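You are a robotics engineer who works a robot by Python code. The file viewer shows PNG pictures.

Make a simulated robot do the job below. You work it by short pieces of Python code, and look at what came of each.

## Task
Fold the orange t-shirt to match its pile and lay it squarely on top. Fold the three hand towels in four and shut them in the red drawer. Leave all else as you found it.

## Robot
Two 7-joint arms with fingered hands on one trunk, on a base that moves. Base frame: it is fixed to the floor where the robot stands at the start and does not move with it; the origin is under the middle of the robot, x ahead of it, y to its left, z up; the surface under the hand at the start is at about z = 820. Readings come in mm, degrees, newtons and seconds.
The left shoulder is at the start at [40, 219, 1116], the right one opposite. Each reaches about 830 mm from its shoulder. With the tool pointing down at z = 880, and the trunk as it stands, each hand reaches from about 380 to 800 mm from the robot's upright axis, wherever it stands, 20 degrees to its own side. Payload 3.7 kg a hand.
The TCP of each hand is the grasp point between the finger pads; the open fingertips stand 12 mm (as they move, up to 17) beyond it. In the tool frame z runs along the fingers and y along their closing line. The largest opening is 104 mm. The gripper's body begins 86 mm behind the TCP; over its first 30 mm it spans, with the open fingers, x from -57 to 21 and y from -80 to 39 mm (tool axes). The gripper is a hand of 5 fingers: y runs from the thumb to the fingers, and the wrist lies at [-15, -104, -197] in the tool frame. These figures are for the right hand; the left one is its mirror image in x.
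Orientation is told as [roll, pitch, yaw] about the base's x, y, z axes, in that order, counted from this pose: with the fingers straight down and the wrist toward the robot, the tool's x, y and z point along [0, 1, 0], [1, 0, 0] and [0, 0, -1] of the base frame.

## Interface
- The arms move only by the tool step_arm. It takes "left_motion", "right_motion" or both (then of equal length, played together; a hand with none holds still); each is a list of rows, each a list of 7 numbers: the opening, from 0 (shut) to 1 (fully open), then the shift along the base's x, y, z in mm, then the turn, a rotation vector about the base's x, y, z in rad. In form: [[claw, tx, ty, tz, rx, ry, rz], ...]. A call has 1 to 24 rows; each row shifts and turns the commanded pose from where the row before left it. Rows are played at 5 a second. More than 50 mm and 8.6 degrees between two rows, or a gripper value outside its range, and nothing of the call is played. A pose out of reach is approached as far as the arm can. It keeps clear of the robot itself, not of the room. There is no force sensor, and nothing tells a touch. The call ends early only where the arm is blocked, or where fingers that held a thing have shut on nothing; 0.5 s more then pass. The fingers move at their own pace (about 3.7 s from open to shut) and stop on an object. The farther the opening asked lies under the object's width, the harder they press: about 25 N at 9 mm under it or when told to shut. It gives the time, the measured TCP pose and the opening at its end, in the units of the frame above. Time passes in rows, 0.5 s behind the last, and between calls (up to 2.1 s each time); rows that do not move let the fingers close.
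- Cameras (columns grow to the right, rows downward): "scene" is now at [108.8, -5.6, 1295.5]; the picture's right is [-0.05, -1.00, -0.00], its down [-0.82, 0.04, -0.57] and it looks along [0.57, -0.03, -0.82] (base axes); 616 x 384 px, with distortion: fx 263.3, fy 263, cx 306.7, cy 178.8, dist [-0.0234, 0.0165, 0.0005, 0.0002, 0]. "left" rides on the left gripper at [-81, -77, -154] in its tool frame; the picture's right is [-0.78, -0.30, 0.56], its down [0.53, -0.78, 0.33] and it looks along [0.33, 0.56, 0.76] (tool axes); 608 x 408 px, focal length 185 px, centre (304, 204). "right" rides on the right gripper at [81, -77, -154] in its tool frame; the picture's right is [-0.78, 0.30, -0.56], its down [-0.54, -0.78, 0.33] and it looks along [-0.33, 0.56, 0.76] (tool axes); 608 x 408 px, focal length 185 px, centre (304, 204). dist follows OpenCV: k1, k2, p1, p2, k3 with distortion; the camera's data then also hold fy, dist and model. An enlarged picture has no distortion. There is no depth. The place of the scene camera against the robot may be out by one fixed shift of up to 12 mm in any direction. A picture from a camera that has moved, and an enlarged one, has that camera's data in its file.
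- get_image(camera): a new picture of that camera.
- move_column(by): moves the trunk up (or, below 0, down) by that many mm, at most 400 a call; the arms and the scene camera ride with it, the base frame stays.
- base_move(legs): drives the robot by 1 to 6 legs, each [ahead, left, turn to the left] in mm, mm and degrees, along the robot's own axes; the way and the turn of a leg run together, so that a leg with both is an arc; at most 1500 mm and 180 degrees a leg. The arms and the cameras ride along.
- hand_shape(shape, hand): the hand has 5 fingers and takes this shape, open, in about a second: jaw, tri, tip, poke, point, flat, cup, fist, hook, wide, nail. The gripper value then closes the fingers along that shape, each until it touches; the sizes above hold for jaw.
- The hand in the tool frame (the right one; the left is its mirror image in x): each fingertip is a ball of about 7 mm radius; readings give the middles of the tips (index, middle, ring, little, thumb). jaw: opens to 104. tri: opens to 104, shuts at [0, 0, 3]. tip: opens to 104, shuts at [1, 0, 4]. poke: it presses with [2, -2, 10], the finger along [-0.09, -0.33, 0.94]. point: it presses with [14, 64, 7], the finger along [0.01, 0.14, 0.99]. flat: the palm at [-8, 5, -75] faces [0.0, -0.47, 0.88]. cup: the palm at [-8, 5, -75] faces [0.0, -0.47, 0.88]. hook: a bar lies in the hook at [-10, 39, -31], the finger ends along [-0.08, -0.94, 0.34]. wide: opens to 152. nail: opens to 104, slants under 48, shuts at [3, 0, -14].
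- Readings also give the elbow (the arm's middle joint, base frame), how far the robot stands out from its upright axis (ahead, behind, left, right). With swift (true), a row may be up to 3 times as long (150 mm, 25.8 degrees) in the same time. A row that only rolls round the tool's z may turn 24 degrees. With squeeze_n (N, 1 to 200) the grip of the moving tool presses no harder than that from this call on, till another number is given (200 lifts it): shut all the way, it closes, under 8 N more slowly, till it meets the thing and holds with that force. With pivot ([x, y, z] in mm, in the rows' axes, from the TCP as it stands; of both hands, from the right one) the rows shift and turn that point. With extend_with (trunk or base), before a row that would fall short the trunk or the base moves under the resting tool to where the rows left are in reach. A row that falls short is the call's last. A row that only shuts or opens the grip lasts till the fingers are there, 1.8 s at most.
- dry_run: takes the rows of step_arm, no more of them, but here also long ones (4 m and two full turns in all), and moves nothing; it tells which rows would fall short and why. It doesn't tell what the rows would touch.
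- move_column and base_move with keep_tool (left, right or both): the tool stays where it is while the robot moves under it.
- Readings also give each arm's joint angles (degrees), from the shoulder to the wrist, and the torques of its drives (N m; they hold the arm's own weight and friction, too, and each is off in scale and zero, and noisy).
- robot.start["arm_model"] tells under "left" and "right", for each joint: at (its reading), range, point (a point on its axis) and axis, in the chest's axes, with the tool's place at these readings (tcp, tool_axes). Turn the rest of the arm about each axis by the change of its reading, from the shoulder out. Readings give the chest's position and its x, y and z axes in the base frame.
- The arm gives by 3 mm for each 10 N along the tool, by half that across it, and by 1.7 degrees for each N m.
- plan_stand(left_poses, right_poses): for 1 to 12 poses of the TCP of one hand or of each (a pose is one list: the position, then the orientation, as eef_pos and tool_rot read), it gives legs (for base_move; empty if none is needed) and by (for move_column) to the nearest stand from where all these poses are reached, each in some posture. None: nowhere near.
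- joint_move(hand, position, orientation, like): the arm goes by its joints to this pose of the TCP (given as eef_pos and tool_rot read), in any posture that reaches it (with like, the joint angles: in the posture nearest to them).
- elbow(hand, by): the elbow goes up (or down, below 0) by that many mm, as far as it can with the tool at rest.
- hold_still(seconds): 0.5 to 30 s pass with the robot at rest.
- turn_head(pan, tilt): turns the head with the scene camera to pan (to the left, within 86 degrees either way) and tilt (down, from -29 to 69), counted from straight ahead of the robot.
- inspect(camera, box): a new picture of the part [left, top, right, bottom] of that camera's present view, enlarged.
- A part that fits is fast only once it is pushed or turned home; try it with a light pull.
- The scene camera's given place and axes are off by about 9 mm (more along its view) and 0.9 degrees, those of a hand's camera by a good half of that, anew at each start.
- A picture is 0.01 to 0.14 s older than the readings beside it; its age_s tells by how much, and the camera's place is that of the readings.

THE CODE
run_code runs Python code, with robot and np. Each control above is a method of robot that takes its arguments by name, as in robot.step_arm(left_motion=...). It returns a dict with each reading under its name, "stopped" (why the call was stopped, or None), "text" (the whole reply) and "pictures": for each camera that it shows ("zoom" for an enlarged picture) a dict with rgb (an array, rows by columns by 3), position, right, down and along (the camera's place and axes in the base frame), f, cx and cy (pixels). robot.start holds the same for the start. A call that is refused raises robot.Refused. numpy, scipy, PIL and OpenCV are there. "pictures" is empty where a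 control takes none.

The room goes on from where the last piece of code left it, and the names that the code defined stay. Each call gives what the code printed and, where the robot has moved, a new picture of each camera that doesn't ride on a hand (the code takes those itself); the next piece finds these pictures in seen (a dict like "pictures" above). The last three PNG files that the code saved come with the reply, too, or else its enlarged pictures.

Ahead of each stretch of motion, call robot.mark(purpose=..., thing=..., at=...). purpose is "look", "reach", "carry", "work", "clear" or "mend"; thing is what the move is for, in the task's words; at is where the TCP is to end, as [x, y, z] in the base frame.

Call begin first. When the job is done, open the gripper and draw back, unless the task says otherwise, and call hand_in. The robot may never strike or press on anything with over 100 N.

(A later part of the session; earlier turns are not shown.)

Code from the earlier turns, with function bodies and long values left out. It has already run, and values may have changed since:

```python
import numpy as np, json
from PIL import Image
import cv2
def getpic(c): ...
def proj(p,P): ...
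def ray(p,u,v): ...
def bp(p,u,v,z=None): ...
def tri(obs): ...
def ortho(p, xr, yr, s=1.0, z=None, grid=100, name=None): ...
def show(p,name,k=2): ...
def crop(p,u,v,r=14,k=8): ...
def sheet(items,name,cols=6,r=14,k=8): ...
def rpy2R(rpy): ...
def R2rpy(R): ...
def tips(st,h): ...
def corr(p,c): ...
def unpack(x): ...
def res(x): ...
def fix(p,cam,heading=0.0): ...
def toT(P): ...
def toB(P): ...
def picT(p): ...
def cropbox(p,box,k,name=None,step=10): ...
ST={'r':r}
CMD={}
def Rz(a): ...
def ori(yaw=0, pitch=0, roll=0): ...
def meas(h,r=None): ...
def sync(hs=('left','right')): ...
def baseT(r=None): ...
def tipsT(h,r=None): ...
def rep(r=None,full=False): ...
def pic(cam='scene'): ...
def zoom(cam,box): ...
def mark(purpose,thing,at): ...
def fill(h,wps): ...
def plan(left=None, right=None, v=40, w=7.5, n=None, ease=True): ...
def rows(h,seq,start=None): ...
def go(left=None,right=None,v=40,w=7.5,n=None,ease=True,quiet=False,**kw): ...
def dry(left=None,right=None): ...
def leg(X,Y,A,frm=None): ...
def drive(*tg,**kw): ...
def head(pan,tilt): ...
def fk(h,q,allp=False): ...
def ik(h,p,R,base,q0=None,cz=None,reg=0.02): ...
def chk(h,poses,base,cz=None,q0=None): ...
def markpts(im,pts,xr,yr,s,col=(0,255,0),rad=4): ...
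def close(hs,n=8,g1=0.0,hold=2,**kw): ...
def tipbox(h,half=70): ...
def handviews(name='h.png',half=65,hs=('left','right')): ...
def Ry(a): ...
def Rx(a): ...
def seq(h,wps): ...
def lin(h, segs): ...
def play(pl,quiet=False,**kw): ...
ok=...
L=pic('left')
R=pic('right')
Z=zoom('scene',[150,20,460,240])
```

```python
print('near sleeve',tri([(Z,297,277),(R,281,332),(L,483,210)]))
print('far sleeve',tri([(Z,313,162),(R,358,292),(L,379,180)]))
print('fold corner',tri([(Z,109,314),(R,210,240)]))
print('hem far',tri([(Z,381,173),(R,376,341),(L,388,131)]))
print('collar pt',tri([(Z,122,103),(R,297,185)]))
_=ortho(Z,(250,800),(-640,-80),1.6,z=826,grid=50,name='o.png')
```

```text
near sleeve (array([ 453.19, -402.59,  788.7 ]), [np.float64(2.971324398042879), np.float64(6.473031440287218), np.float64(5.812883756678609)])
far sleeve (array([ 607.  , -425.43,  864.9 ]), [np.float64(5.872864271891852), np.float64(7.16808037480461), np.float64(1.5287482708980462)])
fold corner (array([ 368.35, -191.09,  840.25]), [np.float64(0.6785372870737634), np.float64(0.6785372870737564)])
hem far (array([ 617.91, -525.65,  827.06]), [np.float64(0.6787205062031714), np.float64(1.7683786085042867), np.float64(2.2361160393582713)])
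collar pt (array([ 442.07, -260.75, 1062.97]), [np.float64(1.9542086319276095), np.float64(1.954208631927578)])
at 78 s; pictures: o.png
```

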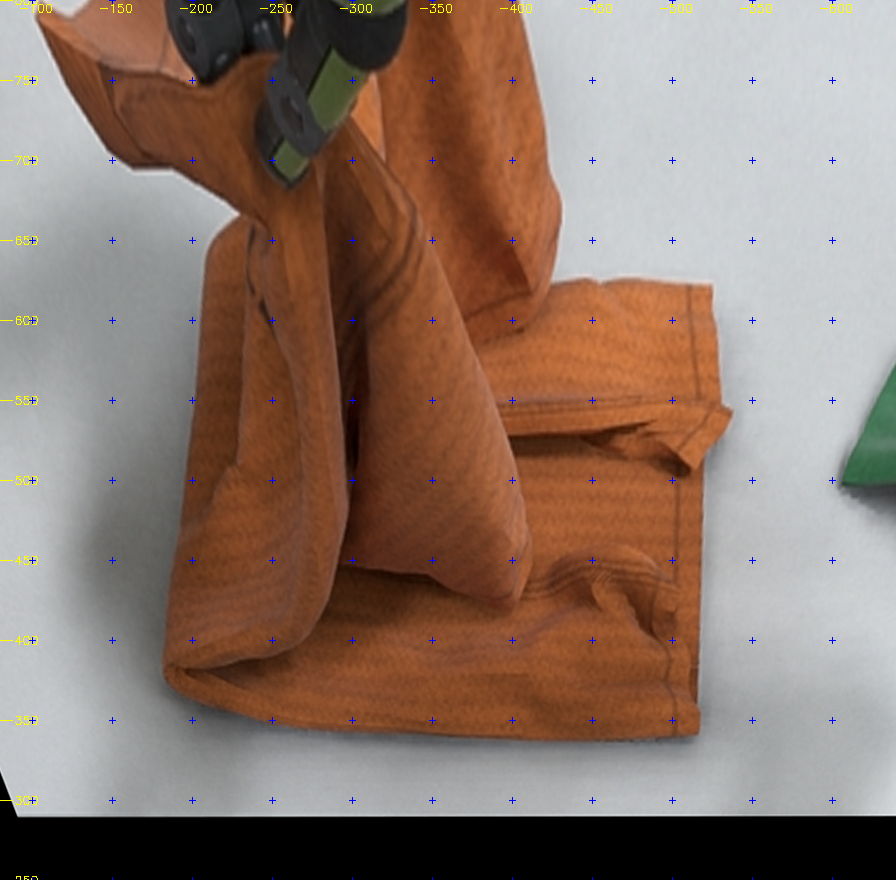

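```python
go(left=[((580,-398,1028),Rx(26)@ori(-45)),((574,-452,955),Rx(32)@ori(-45)),((582,-476,900),Rx(36)@ori(-45))],
   right=[((372,-390,1028),Rx(26)@ori(45)),((366,-442,955),Rx(32)@ori(45)),((374,-464,900),Rx(36)@ori(45))],v=26)
_=handviews(half=140)
Z=zoom('scene',[150,40,460,240]); show(Z,'z.png'); _=ortho(Z,(250,800),(-640,-80),1.6,z=830,grid=50,name='o.png')
```

```text
t 81.5 stopped: None base [   6.92 -409.9     0.2 ] chest z 1117.2
  left T [ 582.2 -475.2  900.7] rpy [ 26.9  24.5 -39.1] err [0.2 0.8 0.7] w 4.6 tipz [890.8 898.8 909.6 926.6 901.6] elb [ 349. -280. 1106.]
  right T [ 374.4 -463.7  900.5] rpy [ 27.  -24.3  38.9] err [0.4 0.3 0.5] w 2.5 tipz [903.1 896.6 888.7 894.3 899. ] elb [ 170. -904. 1020.]
at 82 s; pictures: scene, h.png, z.png, o.png
```

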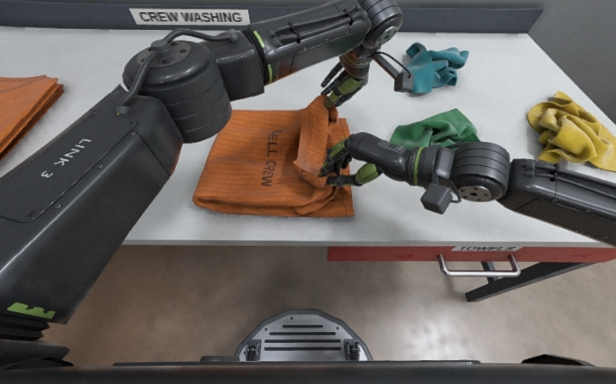

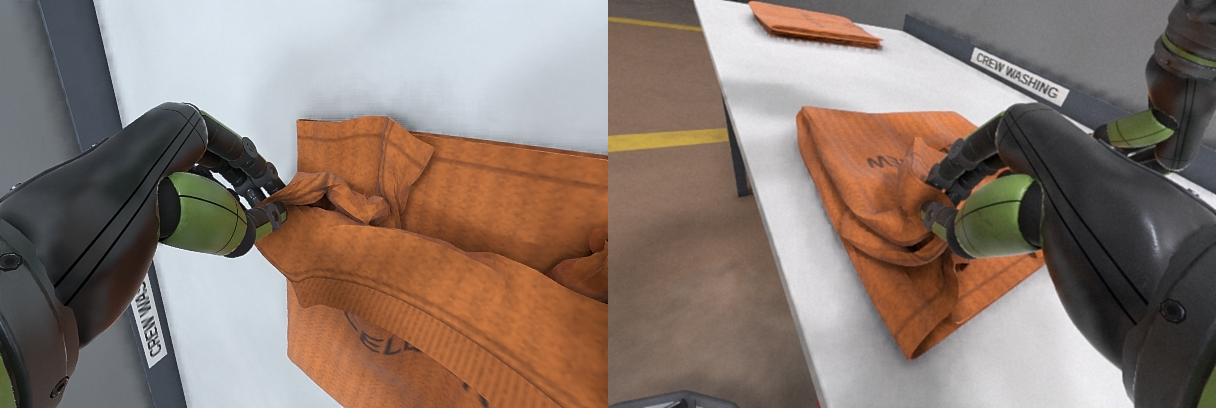

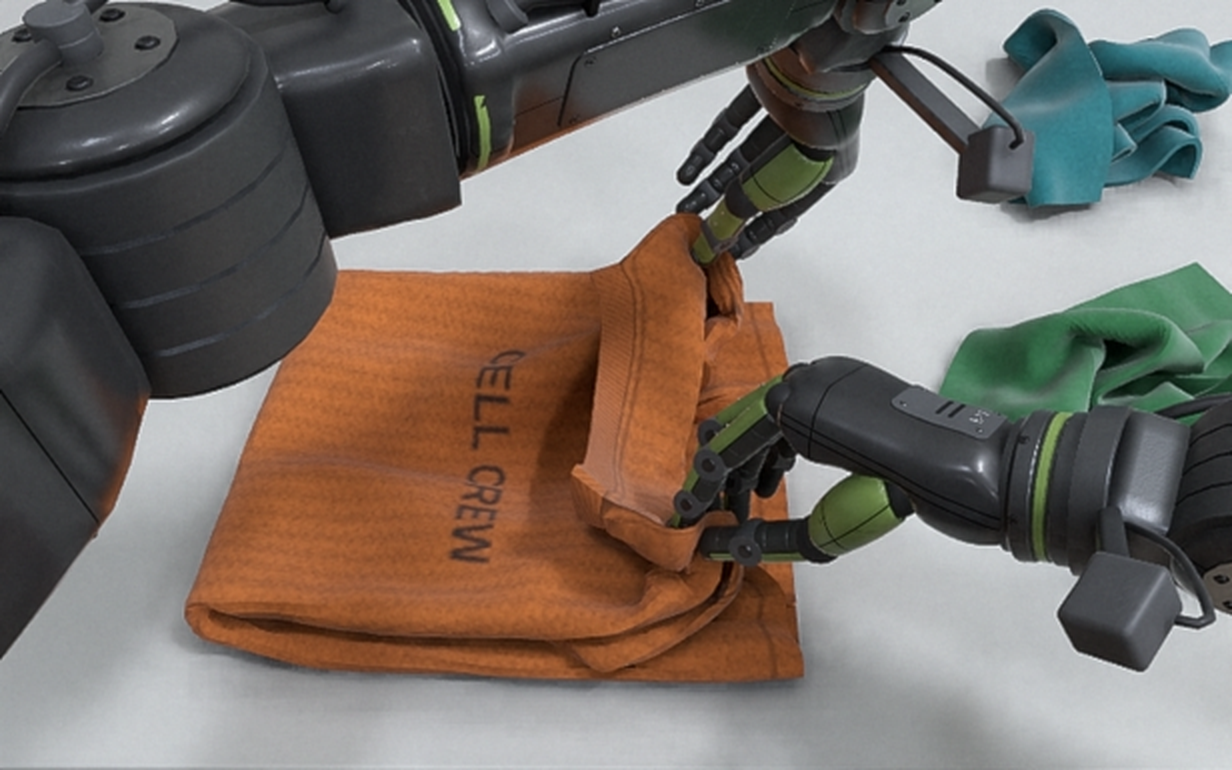

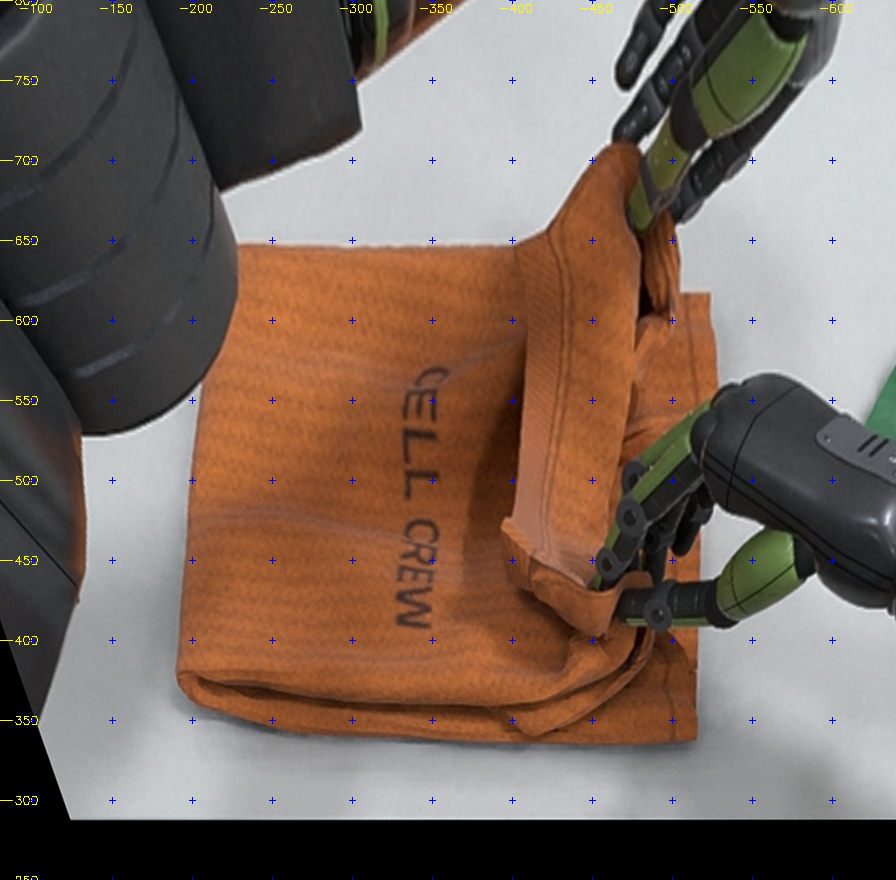

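```python
q=chk('left',[((584,-495,893),Rx(55)@ori(-45)),((586,-513,884),Rx(72)@ori(-45))],baseT())
q=chk('right',[((376,-498,888),Rx(47)@ori(45))],baseT())
_=dry(left=[((586,-513,884),Rx(72)@ori(-45))],right=[((376,-498,888),Rx(47)@ori(45))])
_=dry(left=[((586,-513,884),Rx(60)@ori(-45))],right=[((376,-498,888),Rx(47)@ori(45))])
```

```text
left [ 584 -495  893] err 30.2 [ 85. -21. -90.  41.  50. -89.   3.] elb [ 332. -321. 1094.]
   left [ 586 -513  884] err 69.8 [ 81. -21. -90.  47.  38. -94.  -1.] elb [ 330. -321. 1071.]
   right [ 376 -498  888] err 0.1 [ 13.  62. -35. 125. 106. -22. -19.] elb [  98. -903.  969.]
left hand would fall short: row 1 (row 1: joint 2 at its end (1 is at the shoulder); short by 32.0 mm and 28.0 degrees; no clear posture reaches the last pose from here; it does with the base 0.0 mm ahead and -200.0 to the left; with extend_with the robot looks for a place from which the rows are in reach)
left fingertips at the last pose, as now bent (base frame): [[712.0, -320.0, 872.0], [722.0, -313.0, 885.0], [729.0, -309.0, 900.0], [743.0, -314.0, 912.0], [704.0, -321.0, 887.0]]
right fingertips at the last pose, as now bent (base frame): [[504.0, -356.0, 893.0], [517.0, -364.0, 884.0], [528.0, -373.0, 874.0], [545.0, -384.0, 877.0], [502.0, -369.0, 887.0]]
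left hand would fall short: row 1 (row 1: joint 2 at its end (1 is at the shoulder); short by 29.0 mm and 17.0 degrees; no clear posture reaches the last pose from here; it does with the base 71.0 mm ahead and -71.0 to the left; it does with the tool turned by [4.0, -14.0, -26.0] degrees about the base axes; with extend_with the robot looks for a place from which the rows are in reach)
left fingertips at the last pose, as now bent (base frame): [[713.0, -322.0, 872.0], [722.0, -312.0, 884.0], [728.0, -306.0, 898.0], [742.0, -308.0, 913.0], [704.0, -320.0, 886.0]]
right fingertips at the last pose, as now bent (base frame): [[504.0, -356.0, 893.0], [517.0, -364.0, 884.0], [528.0, -373.0, 874.0], [545.0, -384.0, 877.0], [502.0, -369.0, 887.0]]
at 82 s; pictures: scene
```

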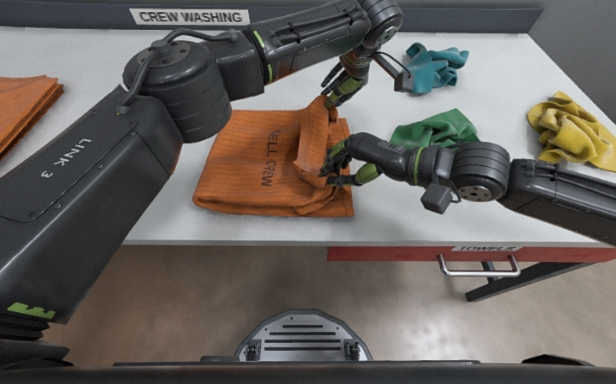

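```python
for a,y in ((36,-512),(30,-512),(36,-500)):
    _=dry(left=[((586,y,884),Rx(a)@ori(-45))])
    chk('left',[((586,y,884),Rx(a)@ori(-45))],baseT())
for b in [(10,-540,0),(50,-500,-12),(30,-560,-8)]:
    print(b); chk('left',[((582,-475,900),Rx(36)@ori(-45)),((586,-513,884),Rx(70)@ori(-45))],b); chk('right',[((374,-464,900),Rx(36)@ori(45)),((376,-498,888),Rx(47)@ori(45))],b)
```

```text
every row is in reach
left fingertips at the last pose, as now bent (base frame): [[714.0, -326.0, 874.0], [722.0, -312.0, 882.0], [727.0, -300.0, 893.0], [738.0, -297.0, 909.0], [703.0, -318.0, 885.0]]
   left [ 586 -512  884] err 6.1 [ 87. -21. -90.  35.  62. -79.   5.] elb [ 333. -321. 1102.]
every row is in reach
left fingertips at the last pose, as now bent (base frame): [[714.0, -327.0, 875.0], [722.0, -312.0, 881.0], [726.0, -299.0, 891.0], [737.0, -294.0, 907.0], [703.0, -318.0, 885.0]]
   left [ 586 -512  884] err 0.0 [ 85. -18. -85.  38.  60. -78.   6.] elb [ 339. -306. 1096.]
every row is in reach
left fingertips at the last pose, as now bent (base frame): [[710.0, -314.0, 874.0], [719.0, -300.0, 882.0], [723.0, -288.0, 893.0], [735.0, -285.0, 909.0], [700.0, -307.0, 885.0]]
   left [ 586 -500  884] err 0.4 [ 87. -21. -89.  34.  62. -80.   4.] elb [ 333. -321. 1102.]
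(10, -540, 0)
   left [ 582 -475  900] err 0.0 [ 86.  12. -86.  74.  60. -87.   9.] elb [ 362. -273. 1100.]
   left [ 586 -513  884] err 0.0 [  84.  -20. -102.   35.   50.  -97.   -5.] elb [ 338. -445. 1082.]
   right [ 374 -464  900] err 0.0 [ 44.  35. -65. 128.  34. -45.  52.] elb [ 244. -924.  931.]
   right [ 376 -498  888] err 0.0 [ 37.  45. -65. 127.  36. -22.  49.] elb [ 197. -970.  934.]
(50, -500, -12)
   left [ 582 -475  900] err 0.0 [ 86.  25. -86.  94.  60. -95.  25.] elb [ 445. -237. 1097.]
   left [ 586 -513  884] err 0.0 [  85.   -3. -101.   61.   55. -110.   12.] elb [ 432. -395. 1089.]
   right [ 374 -464  900] err 0.0 [ 48.  33. -71. 130.  42. -41.  45.] elb [ 215. -917.  938.]
   right [ 376 -498  888] err 0.0 [ 47.  44. -77. 126.  49. -17.  38.] elb [ 175. -960.  956.]
(30, -560, -8)
   left [ 582 -475  900] err 0.0 [ 86.  29. -86.  92.  60. -91.  17.] elb [ 401. -252. 1098.]
   left [ 586 -513  884] err 0.0 [  86.    1. -101.   64.   53. -107.    9.] elb [ 410. -404. 1091.]
   right [ 374 -464  900] err 0.0 [ 47.  23. -70. 124.  34. -47.  50.] elb [ 243. -919.  919.]
   right [ 376 -498  888] err 0.0 [ 41.  34. -70. 123.  37. -26.  46.] elb [ 197. -967.  916.]
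at 82 s; pictures: scene
```

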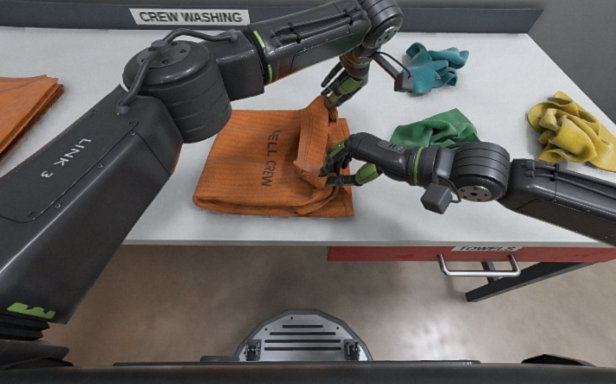

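```python
drive((7,-440,0))
go(left=[((585,-510,882),)],right=[((377,-499,884),Rx(43)@ori(45))],v=12,w=4)
Z=zoom('scene',[130,40,440,240]); show(Z,'z0.png',1.5)
mark('clear','orange t-shirt',(480,-520,960))
play({'left':lin('left',[((592,-522,880),None,0.26,5),((592,-530,900),Rx(30)@ori(-45),0.36,2),((580,-520,960),Rx(15)@ori(-45),0.4,3)]),
      'right':lin('right',[((370,-514,883),None,0.26,5),((366,-535,903),Rx(36)@ori(45),0.36,2),((366,-540,960),Rx(15)@ori(45),0.4,3)])})
Z=zoom('scene',[130,40,440,240]); show(Z,'z.png'); _=ortho(Z,(250,800),(-640,-80),1.6,z=835,grid=50,name='o.png')
```

```text
t 82.9 stopped: None base [   2.94 -438.99    0.  ] chest z 1117.2
  left T [ 582.1 -509.8  900.4] rpy [ 27.2  24.8 -39.2] err [0. 0. 0.] w 4.6 tipz [890.4 898.5 909.4 926.4 901.3] elb [ 348. -314. 1106.]
  right T [ 373.9 -497.1  899.8] rpy [ 27.4 -24.5  38.5] err [0. 0. 0.] w 2.5 tipz [902.5 895.9 887.9 893.4 898.3] elb [ 168. -935. 1020.]
t 83.6 stopped: None base [   2.94 -438.99    0.1 ] chest z 1117.0
  left T [ 585.4 -508.9  881.7] rpy [ 27.1  24.7 -39.2] err [ 0.4  1.1 -0.3] w 4.6 tipz [871.7 879.8 890.7 907.6 882.6] elb [ 347. -318. 1096.]
  right T [ 377.7 -498.4  883.8] rpy [ 33.4 -28.5  36.1] err [ 0.7  0.6 -0.2] w 2.5 tipz [888.  879.9 870.3 874.1 882.4] elb [ 161. -939. 1022.]
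t 86.8 stopped: None base [   2.94 -438.99    0.1 ] chest z 1116.9
  left T [ 579.8 -517.7  958.5] rpy [ 10.8  10.2 -43.9] err [-0.2  2.3 -1.5] w 41.8 tipz [948.9 952.7 958.6 972.8 961.1] elb [ 361. -238. 1129.]
  right T [ 366.5 -538.3  959.9] rpy [ 10.6 -10.5  44. ] err [ 0.5  1.7 -0.1] w 42.1 tipz [962.4 959.5 959.9 969.1 951.6] elb [ 193. -939. 1091.]
at 87 s; pictures: scene, z0.png, z.png, o.png
```

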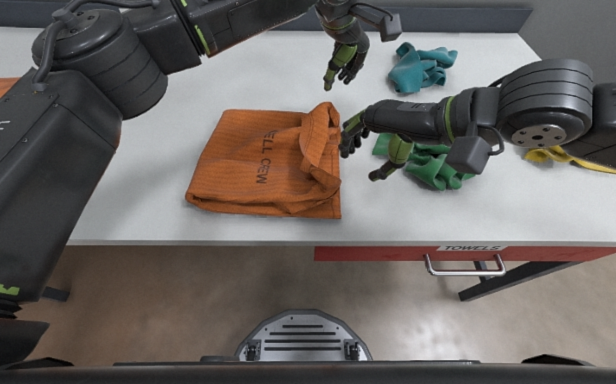

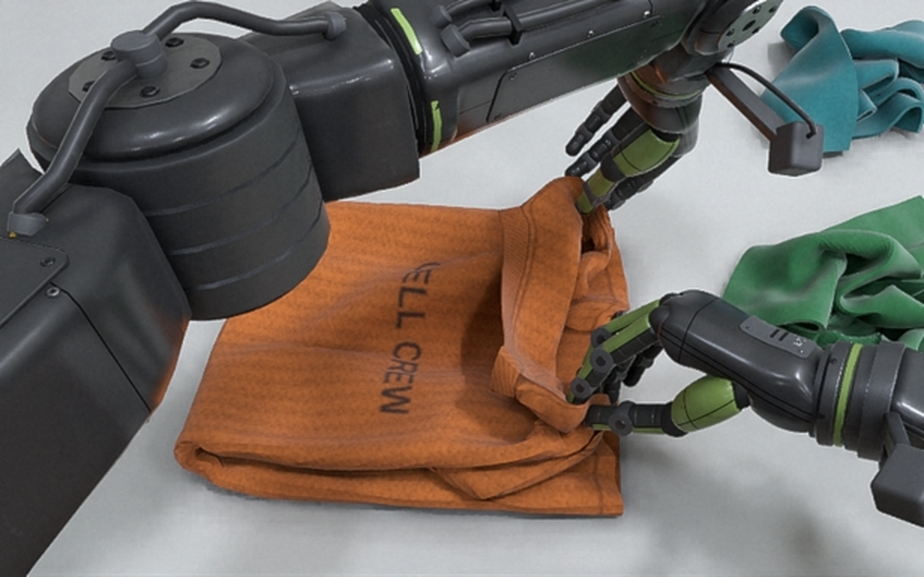

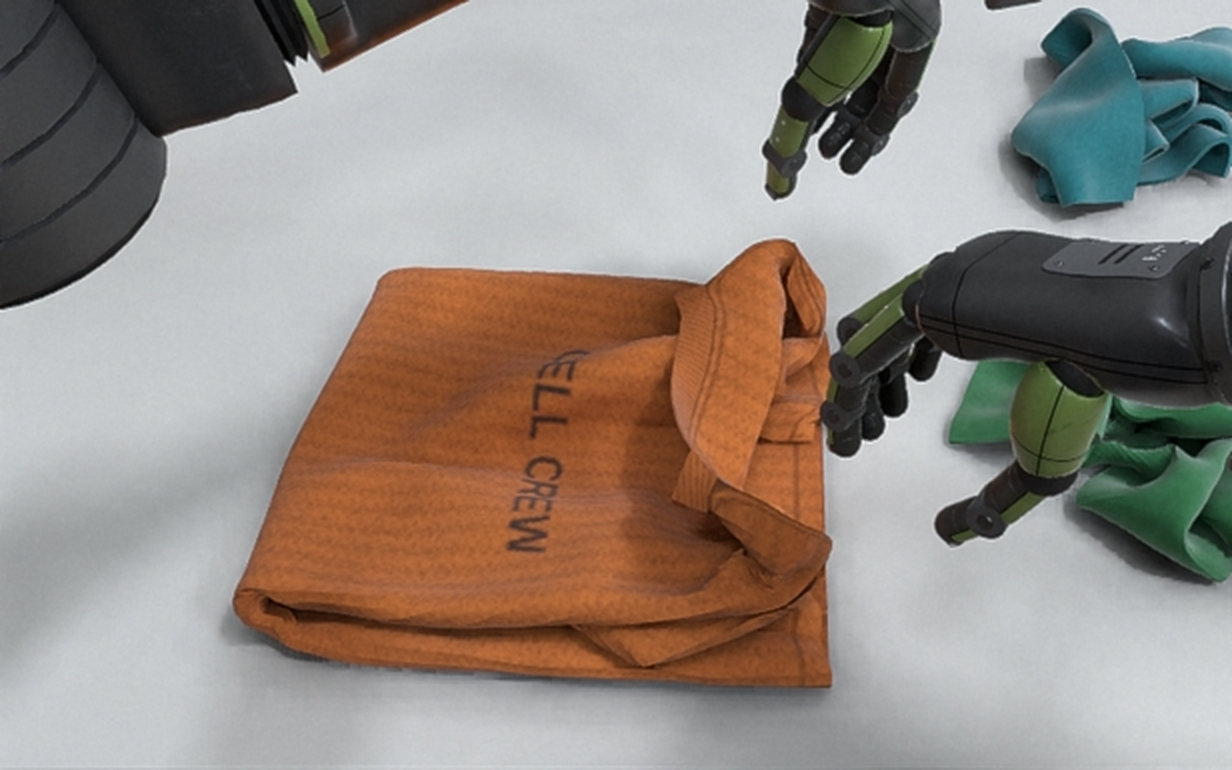

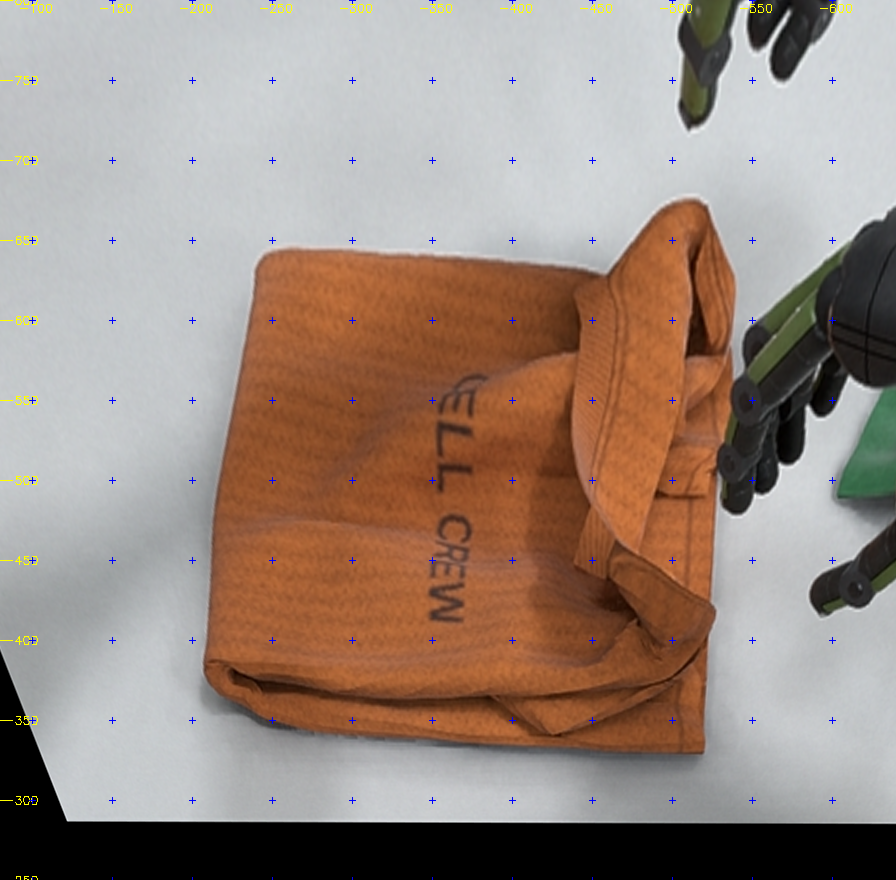

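```python
L=pic('left');R=pic('right');show(L,'l.png');show(R,'r.png')
Z=zoom('scene',[250,85,370,225]); show(Z,'z.png'); 
```

```text
at 87 s; pictures: l.png, r.png, z.png
```

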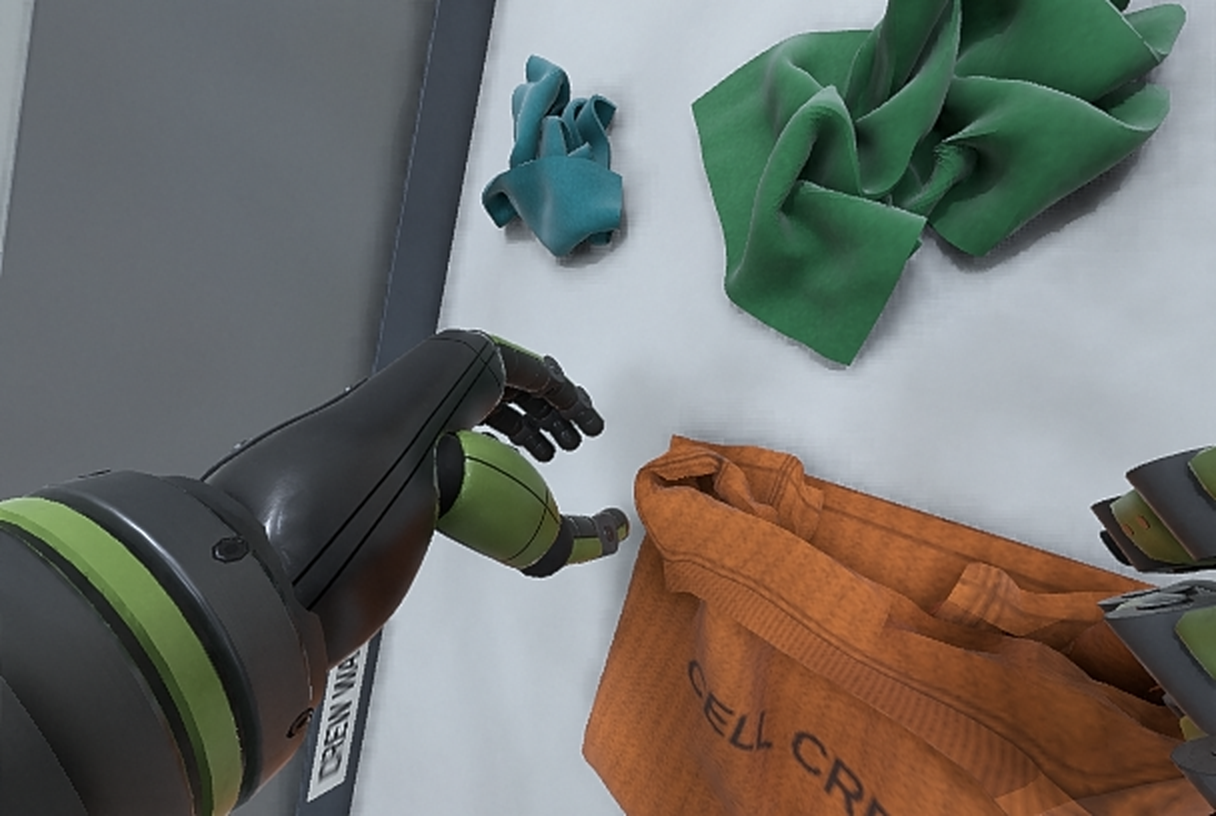

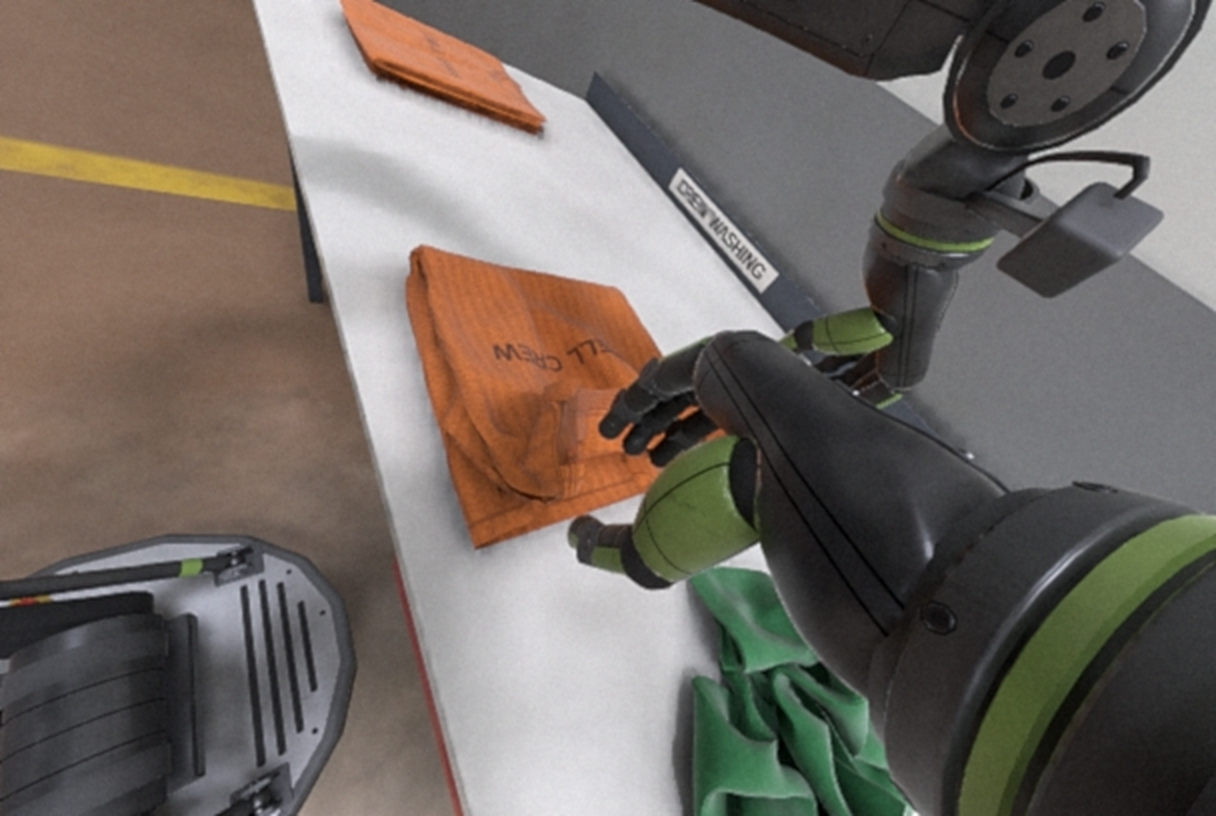

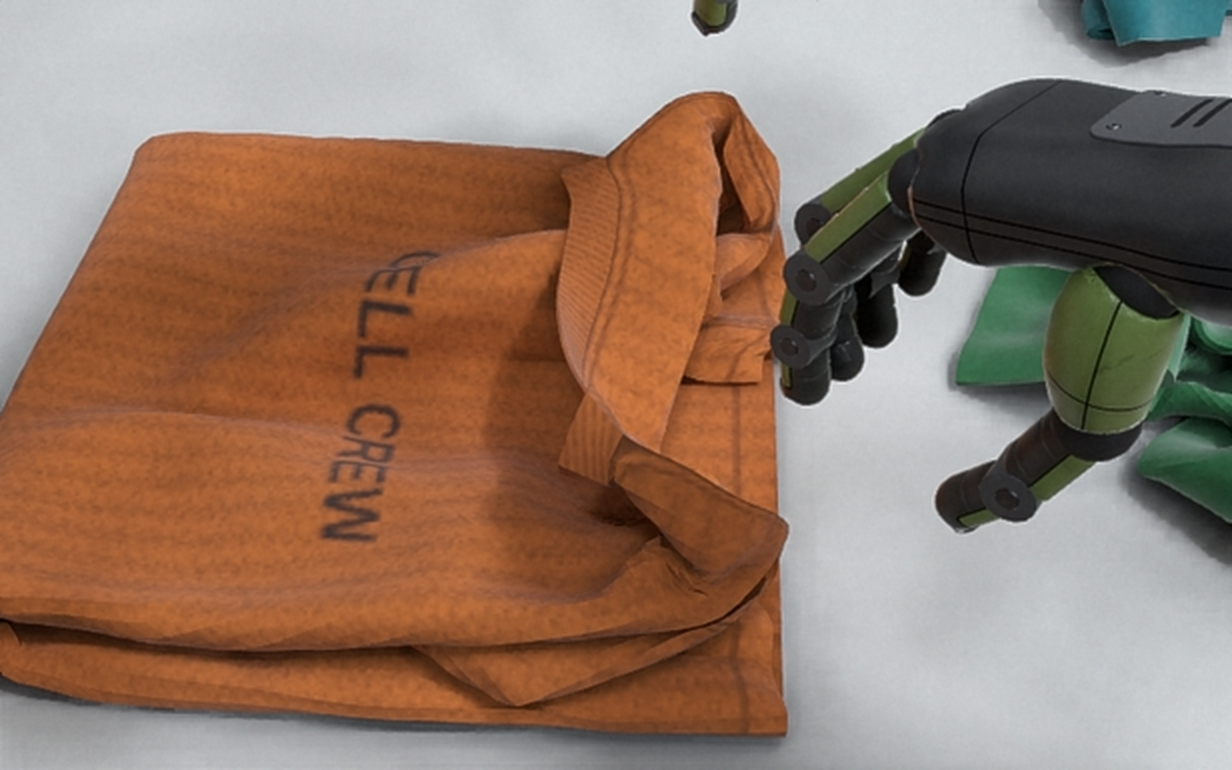

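```python
def T2(*a):
    X,e=tri([(p,u/2,v/2) for p,u,v in a]); return X.round(0),np.round(e,1)
print('far collar pt',T2((Z,561,175),(L,665,588)))
print('near collar pt',T2((Z,560,465),(L,995,800),(R,552,388)))
print('far shoulder',T2((Z,720,97),(L,645,470)))
print('L',T2((Z,405,357),(L,770,748)))
print('near shoulder',T2((Z,787,525),(R,557,498)))
print('W',T2((Z,325,540),(R,494,345)))
print('far fold corner',T2((Z,145,138),(L,583,752),(R,615,288)))
from scipy.ndimage import gaussian_filter
def sweep(ps,xr,yr,zs,s=1.0,win=5):
    cost=[]
    for z in zs:
        F=[]
        for p in ps:
            g=ortho(p,xr,yr,s,z=z,grid=0).astype(float).mean(2); g=gaussian_filter(g,0.8)-gaussian_filter(g,5); F.append(g)
        c=0;k=0
        for i in range(len(F)):
            for j in range(i):
                c=c+gaussian_filter(F[i]*F[j],win)/np.sqrt(gaussian_filter(F[i]**2,win)*gaussian_filter(F[j]**2,win)+0.3);k+=1
        cost.append(c/k)
    cost=np.array(cost); return np.array(zs)[cost.argmax(0)],cost.max(0)
ZL=zoom('left',[280,200,590,408])
H,Q=sweep([Z,ZL],(320,680),(-560,-200),np.arange(816,905,2),1.5,7)
im=cv2.applyColorMap(np.clip((H-816)*255/88,0,255).astype(np.uint8),cv2.COLORMAP_TURBO)[...,::-1].copy(); im[Q<0.35]=0
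for x in range(350,680,30):
    for y in range(-530,-200,30):
        i,j=int((680-x)*1.5),int((-200-y)*1.5)
        if Q[i,j]>0.35: cv2.putText(im,str(H[i,j]-820),(j-8,i+4),cv2.FONT_HERSHEY_SIMPLEX,0.4,(255,255,255),1)
Image.fromarray(np.hstack([im,ortho(ZL,(320,680),(-560,-200),1.5,z=845,grid=50)])).save('d.png')
```

```text
far collar pt (array([ 571., -439.,  875.]), array([1., 1.]))
near collar pt (array([ 413., -437.,  889.]), array([6.4, 2.7, 4.6]))
far shoulder (array([ 599., -510.,  889.]), array([3.8, 3.8]))
L (array([ 492., -374.,  853.]), array([4.6, 4.6]))
near shoulder (array([ 380., -519.,  888.]), array([1.5, 1.5]))
W (array([ 401., -354.,  855.]), array([2.7, 2.7]))
far fold corner (array([ 633., -246.,  841.]), array([0.3, 0.9, 0.8]))
at 87 s; pictures: d.png
```

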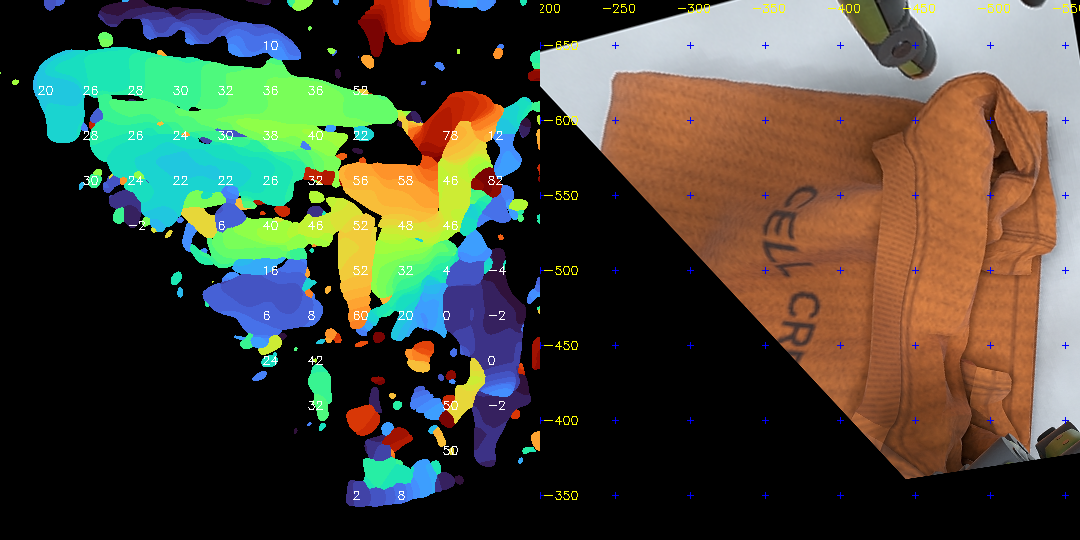

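```python
b=(48,15,-30)
ql=chk('left',[((600,-262,838),ori(-103,-6)),((590,-400,1150),ori(-103,-25))],b)
qr=chk('right',[((397,-236,838),ori(-68,-6)),((387,-370,1150),ori(-68,-25))],b)
print('raised')
ql=chk('left',[((600,-262,838),ori(-103,-6)),((590,-400,1150),ori(-103,-25))],b,cz=1230)
qr=chk('right',[((397,-236,838),ori(-68,-6)),((387,-370,1150),ori(-68,-25))],b,cz=1230)
b=(70,405,0)
ql=chk('left',[((600,507,1220),ori(-10,-25)),((745,507,1170),ori(-10,-25)),((440,507,880),ori(-10,-5))],b,cz=1230,q0=ql)
qr=chk('right',[((600,303,1220),ori(25,-25)),((745,303,1170),ori(25,-25)),((440,303,880),ori(25,-5))],b,cz=1230,q0=qr)
print(ST['r']['trunk travel left (down, up)'])
```

```text
left [ 600 -262  838] err 0.0 [ 68.  16. -61.  53.  91. -63. -49.] elb [ 479.  103. 1013.]
   left [ 590 -400 1150] err 15.0 [103. -10. -50.   8. 105. -67. -58.] elb [ 416.  -22. 1200.]
   right [ 397 -236  838] err 0.0 [  82.   12. -101.  111.   49. -113.  134.] elb [ 217. -390. 1072.]
   right [ 387 -370 1150] err 0.0 [ 127.   29.  -99.  113.   66. -113.  107.] elb [ 104. -424. 1291.]
raised
   left [ 600 -262  838] err 0.0 [ 61.   8. -59.  35.  92. -57. -67.] elb [ 449.   72. 1086.]
   left [ 590 -400 1150] err 2.7 [ 92. -10. -48.   8. 103. -65. -66.] elb [ 424.  -27. 1258.]
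   right [ 397 -236  838] err 0.0 [  54.   13.  -91.  100.   18. -112.  120.] elb [ 166. -364. 1047.]
   right [ 387 -370 1150] err 0.0 [ 115.   28. -105.  121.   56. -113.  121.] elb [ 134. -440. 1346.]
   left [ 600  507 1220] err 0.0 [  61.   13.  -24.  118.   20. -108.   28.] elb [ 389.  687. 1096.]
   left [ 745  507 1170] err 0.0 [ 63.  10. -27.  86.  18. -79.  19.] elb [ 395.  674. 1102.]
   left [440 507 880] err 0.0 [  7.  27. -40. 133.   0. -86.  39.] elb [160. 757. 946.]
   right [ 600  303 1220] err 0.0 [115.  50. -96. 116.  63. -51.  57.] elb [ 306.  -44. 1322.]
   right [ 745  303 1170] err 0.0 [104.  36. -98.  82.  68. -36.  38.] elb [ 369.   18. 1293.]
   right [440 303 880] err 0.0 [  67.   50. -105.  132.   15.  -63.   78.] elb [ 307.  -44. 1142.]
[-355.0, 117.0]
at 87 s; pictures: none, as the robot has not moved
```

```python
b=(66,85,-38)
ql=chk('left',[((600,-260,838),ori(-100,-6))],b)
qr=chk('right',[((397,-230,838),ori(-56,-6))],b)
mark('reach','orange t-shirt: fold edge',(600,-260,880))
drive(b)
S=pic(); show(S,'s.png'); _=ortho(S,(250,800),(-640,-80),1.6,z=838,grid=50,name='o.png')
```

```text
left [ 600 -260  838] err 0.0 [ 69.  20. -64.  56.  88. -57. -37.] elb [ 513.  129. 1015.]
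   right [ 397 -230  838] err 0.0 [  69.   21.  -87.  115.   28. -107.  102.] elb [ 126. -360. 1010.]
t 90.4 stopped: None base [ 69.81  78.99 -39.2 ] chest z 1117.0
  left T [ 473.  -339.5  959. ] rpy [ 10.8  10.2 -82.7] err [0. 0. 0.] w 41.8 tipz [949.4 953.2 959.1 973.3 961.6] elb [ 479.   15. 1129.]
  right T [ 293.1 -221.6  960.4] rpy [ 10.5 -10.5   5.2] err [0. 0. 0.] w 42.1 tipz [962.9 960.  960.4 969.6 952.1] elb [ -94. -425. 1091.]
at 90 s; pictures: scene, s.png, o.png
```

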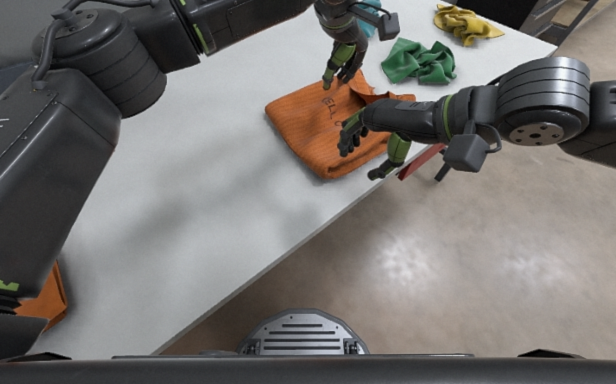

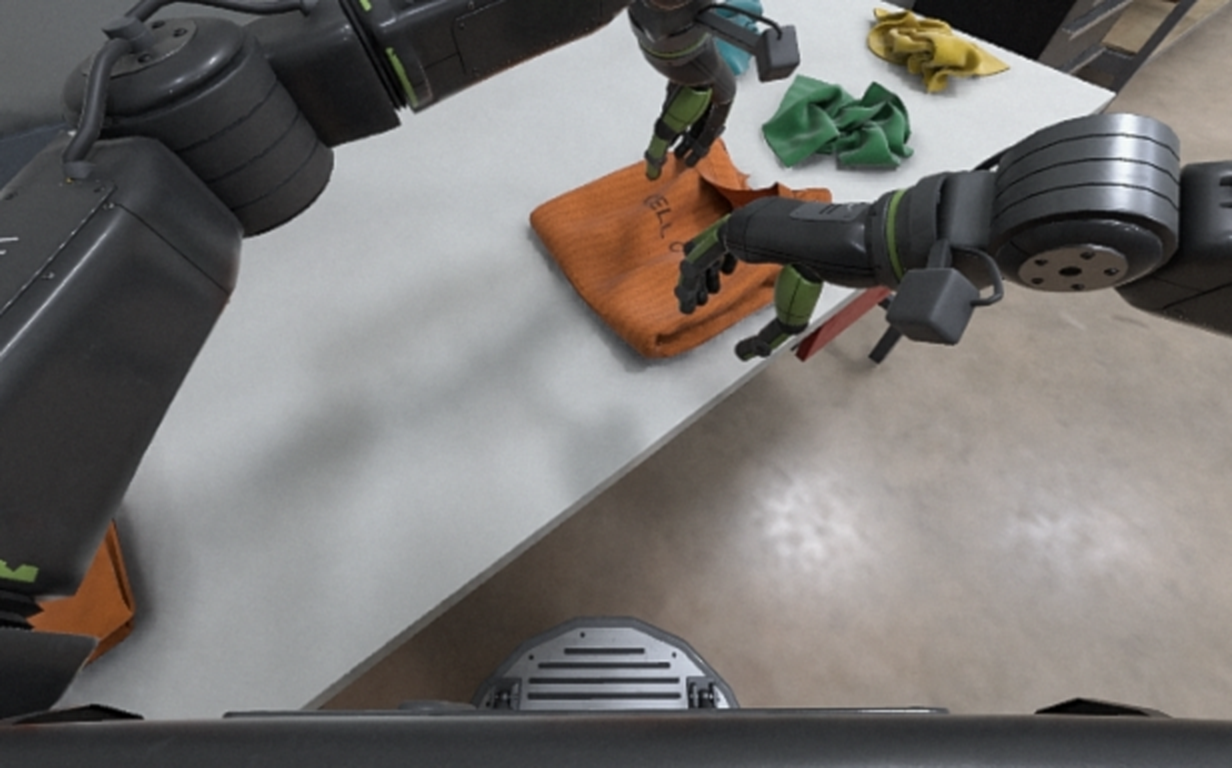

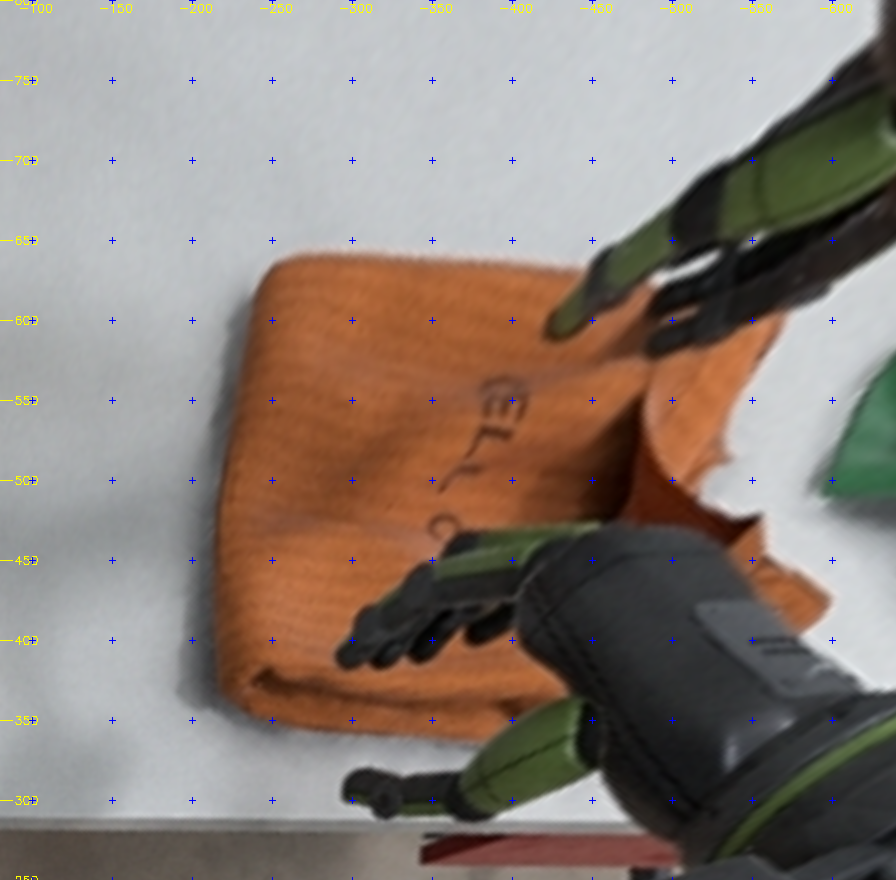

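```python
go(left=[((570,-275,935),ori(-95,-6),0.46),((598,-259,872),ori(-98,-8),0.46)],right=[((380,-228,935),ori(-45,-6),0.46),((404,-235,872),ori(-60,-8),0.46)],v=36); 
L=pic('left');R=pic('right')
b=markpts(ortho(L,(500,700),(-360,-160),3,z=838,grid=50),tipsT('left'),(500,700),(-360,-160),3,rad=20)
c=markpts(ortho(R,(310,510),(-340,-140),3,z=838,grid=50),tipsT('right'),(310,510),(-340,-140),3,rad=20)
Image.fromarray(np.hstack([b,c])).save('o2.png'); print(ST['r']['right_joint angles'],ST['r']['left_joint angles'])
```

```text
t 93.6 stopped: None base [ 69.81  78.99 -39.2 ] chest z 1117.8
  left T [ 597.  -260.5  872.4] rpy [  0.   -8.  -98.2] err [-1.  -1.5  0.4] w 47.2 tipz [872.7 872.1 876.9 888.4 865.3] elb [ 536.  146. 1031.]
  right T [ 404.1 -235.1  871.7] rpy [  0.   -8.1 -59.9] err [ 0.1 -0.1 -0.3] w 47.6 tipz [872.2 871.8 875.9 888.7 864.4] elb [ 154. -366. 1075.]
[82.3, 17.8, -95.0, 114.7, 39.5, -107.1, 113.4] [71.2, 26.1, -67.1, 67.0, 88.3, -54.9, -28.2]
at 94 s; pictures: scene, o2.png
```

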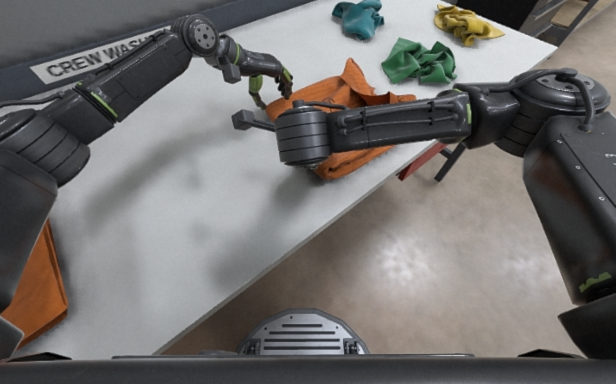

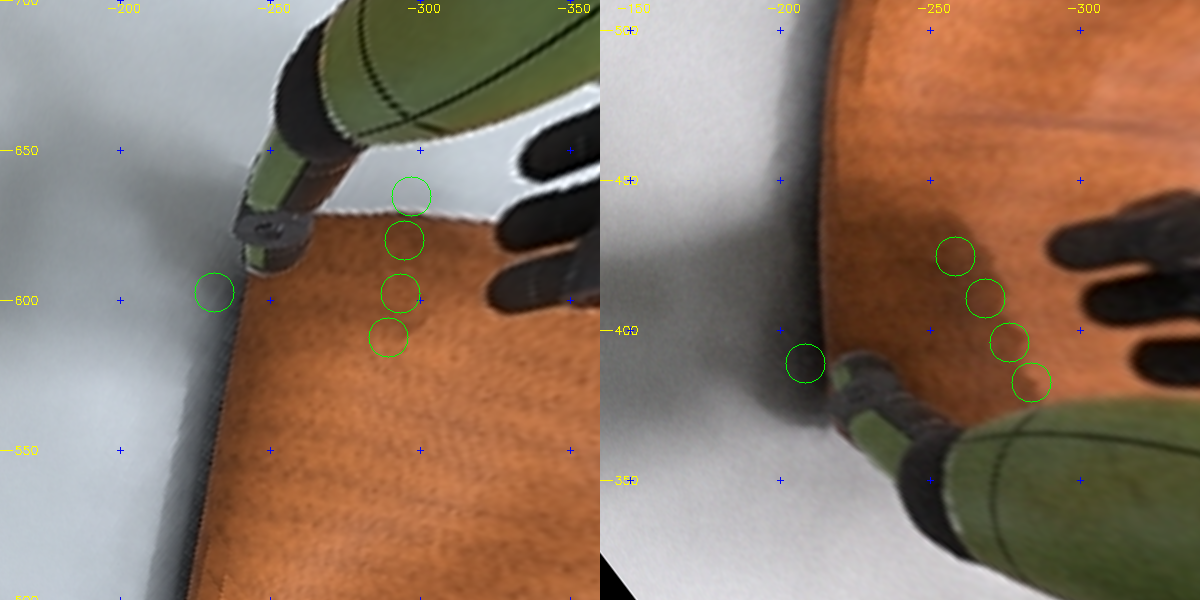

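```python
sync()
go(left=[((593,-258,834),)],right=[((404,-232,833),)],n=4,quiet=True); rep(full=True)
_=handviews(half=70)
```

```text
t 94.9 stopped: None base [ 69.81  78.99 -39.2 ] chest z 1116.0
  left T [ 592.8 -257.7  835.8] rpy [  0.   -8.3 -98.3] err [-0.2  0.3  1.8] w 47.8 tipz [836.2 835.7 840.4 852.  828.8] elb [ 531.  149. 1011.]
    q [67.4, 25.9, -67.1, 66.5, 87.4, -51.9, -30.3] tq [16.75, 0.53, 4.74, 1.11, 0.07, 0.39, -0.06] tips [[-5.2, 29.7, 3.9], [10.1, 31.3, 4.7], [27.6, 30.8, -0.2], [42.5, 32.7, -11.6], [0.3, -31.3, 2.5]]
  right T [ 403.9 -232.2  835. ] rpy [  0.1  -8.2 -60. ] err [-0.1 -0.2  2. ] w 47.9 tipz [835.2 835.1 839.2 851.9 827.8] elb [ 155. -362. 1057.]
    q [79.4, 17.0, -98.9, 112.7, 35.7, -104.3, 115.6] tq [13.75, -0.42, 4.16, 0.92, -0.29, 0.01, -0.04] tips [[6.1, 30.5, 4.2], [-11.1, 31.7, 4.4], [-27.7, 31.7, 0.3], [-42.8, 33.3, -12.4], [-0.3, -31.3, 2.8]]
at 95 s; pictures: scene, h.png
```

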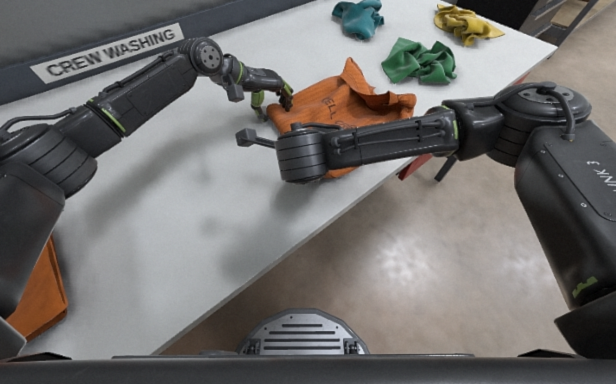

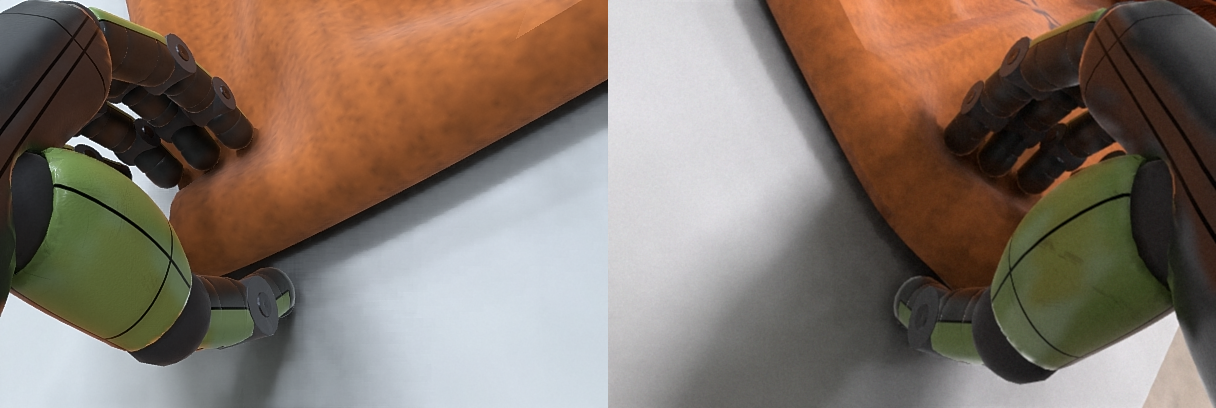

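```python
def ydir(yaw): return np.array([np.cos(np.radians(yaw)),np.sin(np.radians(yaw)),0])
mark('work','orange t-shirt: pinch the fold edge',(590,-276,835))
pL=CMD['left'][0]+18*ydir(-98)+[0,0,0.5]; pR=CMD['right'][0]+18*ydir(-60)+[0,0,0.5]
play({'left':lin('left',[(pL,ori(-98,-15),0.08,9),(None,None,0.0,4)]),'right':lin('right',[(pR,ori(-60,-15),0.08,9),(None,None,0.0,4)])},quiet=True,squeeze_n=14); rep(full=True)
_=handviews(half=70)
```

```text
t 98.4 stopped: None base [ 69.81  78.99 -39.2 ] chest z 1116.1
  left T [ 590.8 -275.1  836.2] rpy [  0.1 -15.4 -97.8] err [0.3 0.7 1.7] w 10.9 tipz [835.9 835.4 838.  849.9 833.4] elb [525. 152. 995.]
    q [63.9, 25.4, -63.7, 66.3, 89.4, -46.1, -34.4] tq [15.89, 0.7, 4.57, 1.96, 0.02, 0.5, 0.0] tips [[-5.6, 13.2, 3.9], [10.7, 12.7, 4.3], [28.1, 10.3, 1.0], [42.9, 10.4, -11.3], [-0.9, -6.7, 1.1]]
  right T [ 413.6 -247.8  834.9] rpy [  0.2 -15.  -60. ] err [ 0.6 -0.2  1.4] w 12.4 tipz [835.  835.  835.5 848.8 831.7] elb [ 158. -360. 1056.]
    q [79.6, 16.3, -102.4, 111.8, 29.0, -105.3, 116.9] tq [13.37, 0.19, 4.17, 0.91, -0.34, -0.3, -0.03] tips [[5.5, 13.7, 3.6], [-11.0, 12.9, 3.3], [-28.4, 9.5, 1.8], [-43.1, 10.2, -11.8], [2.0, -6.7, 1.5]]
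at 98 s; pictures: scene, h.png
```

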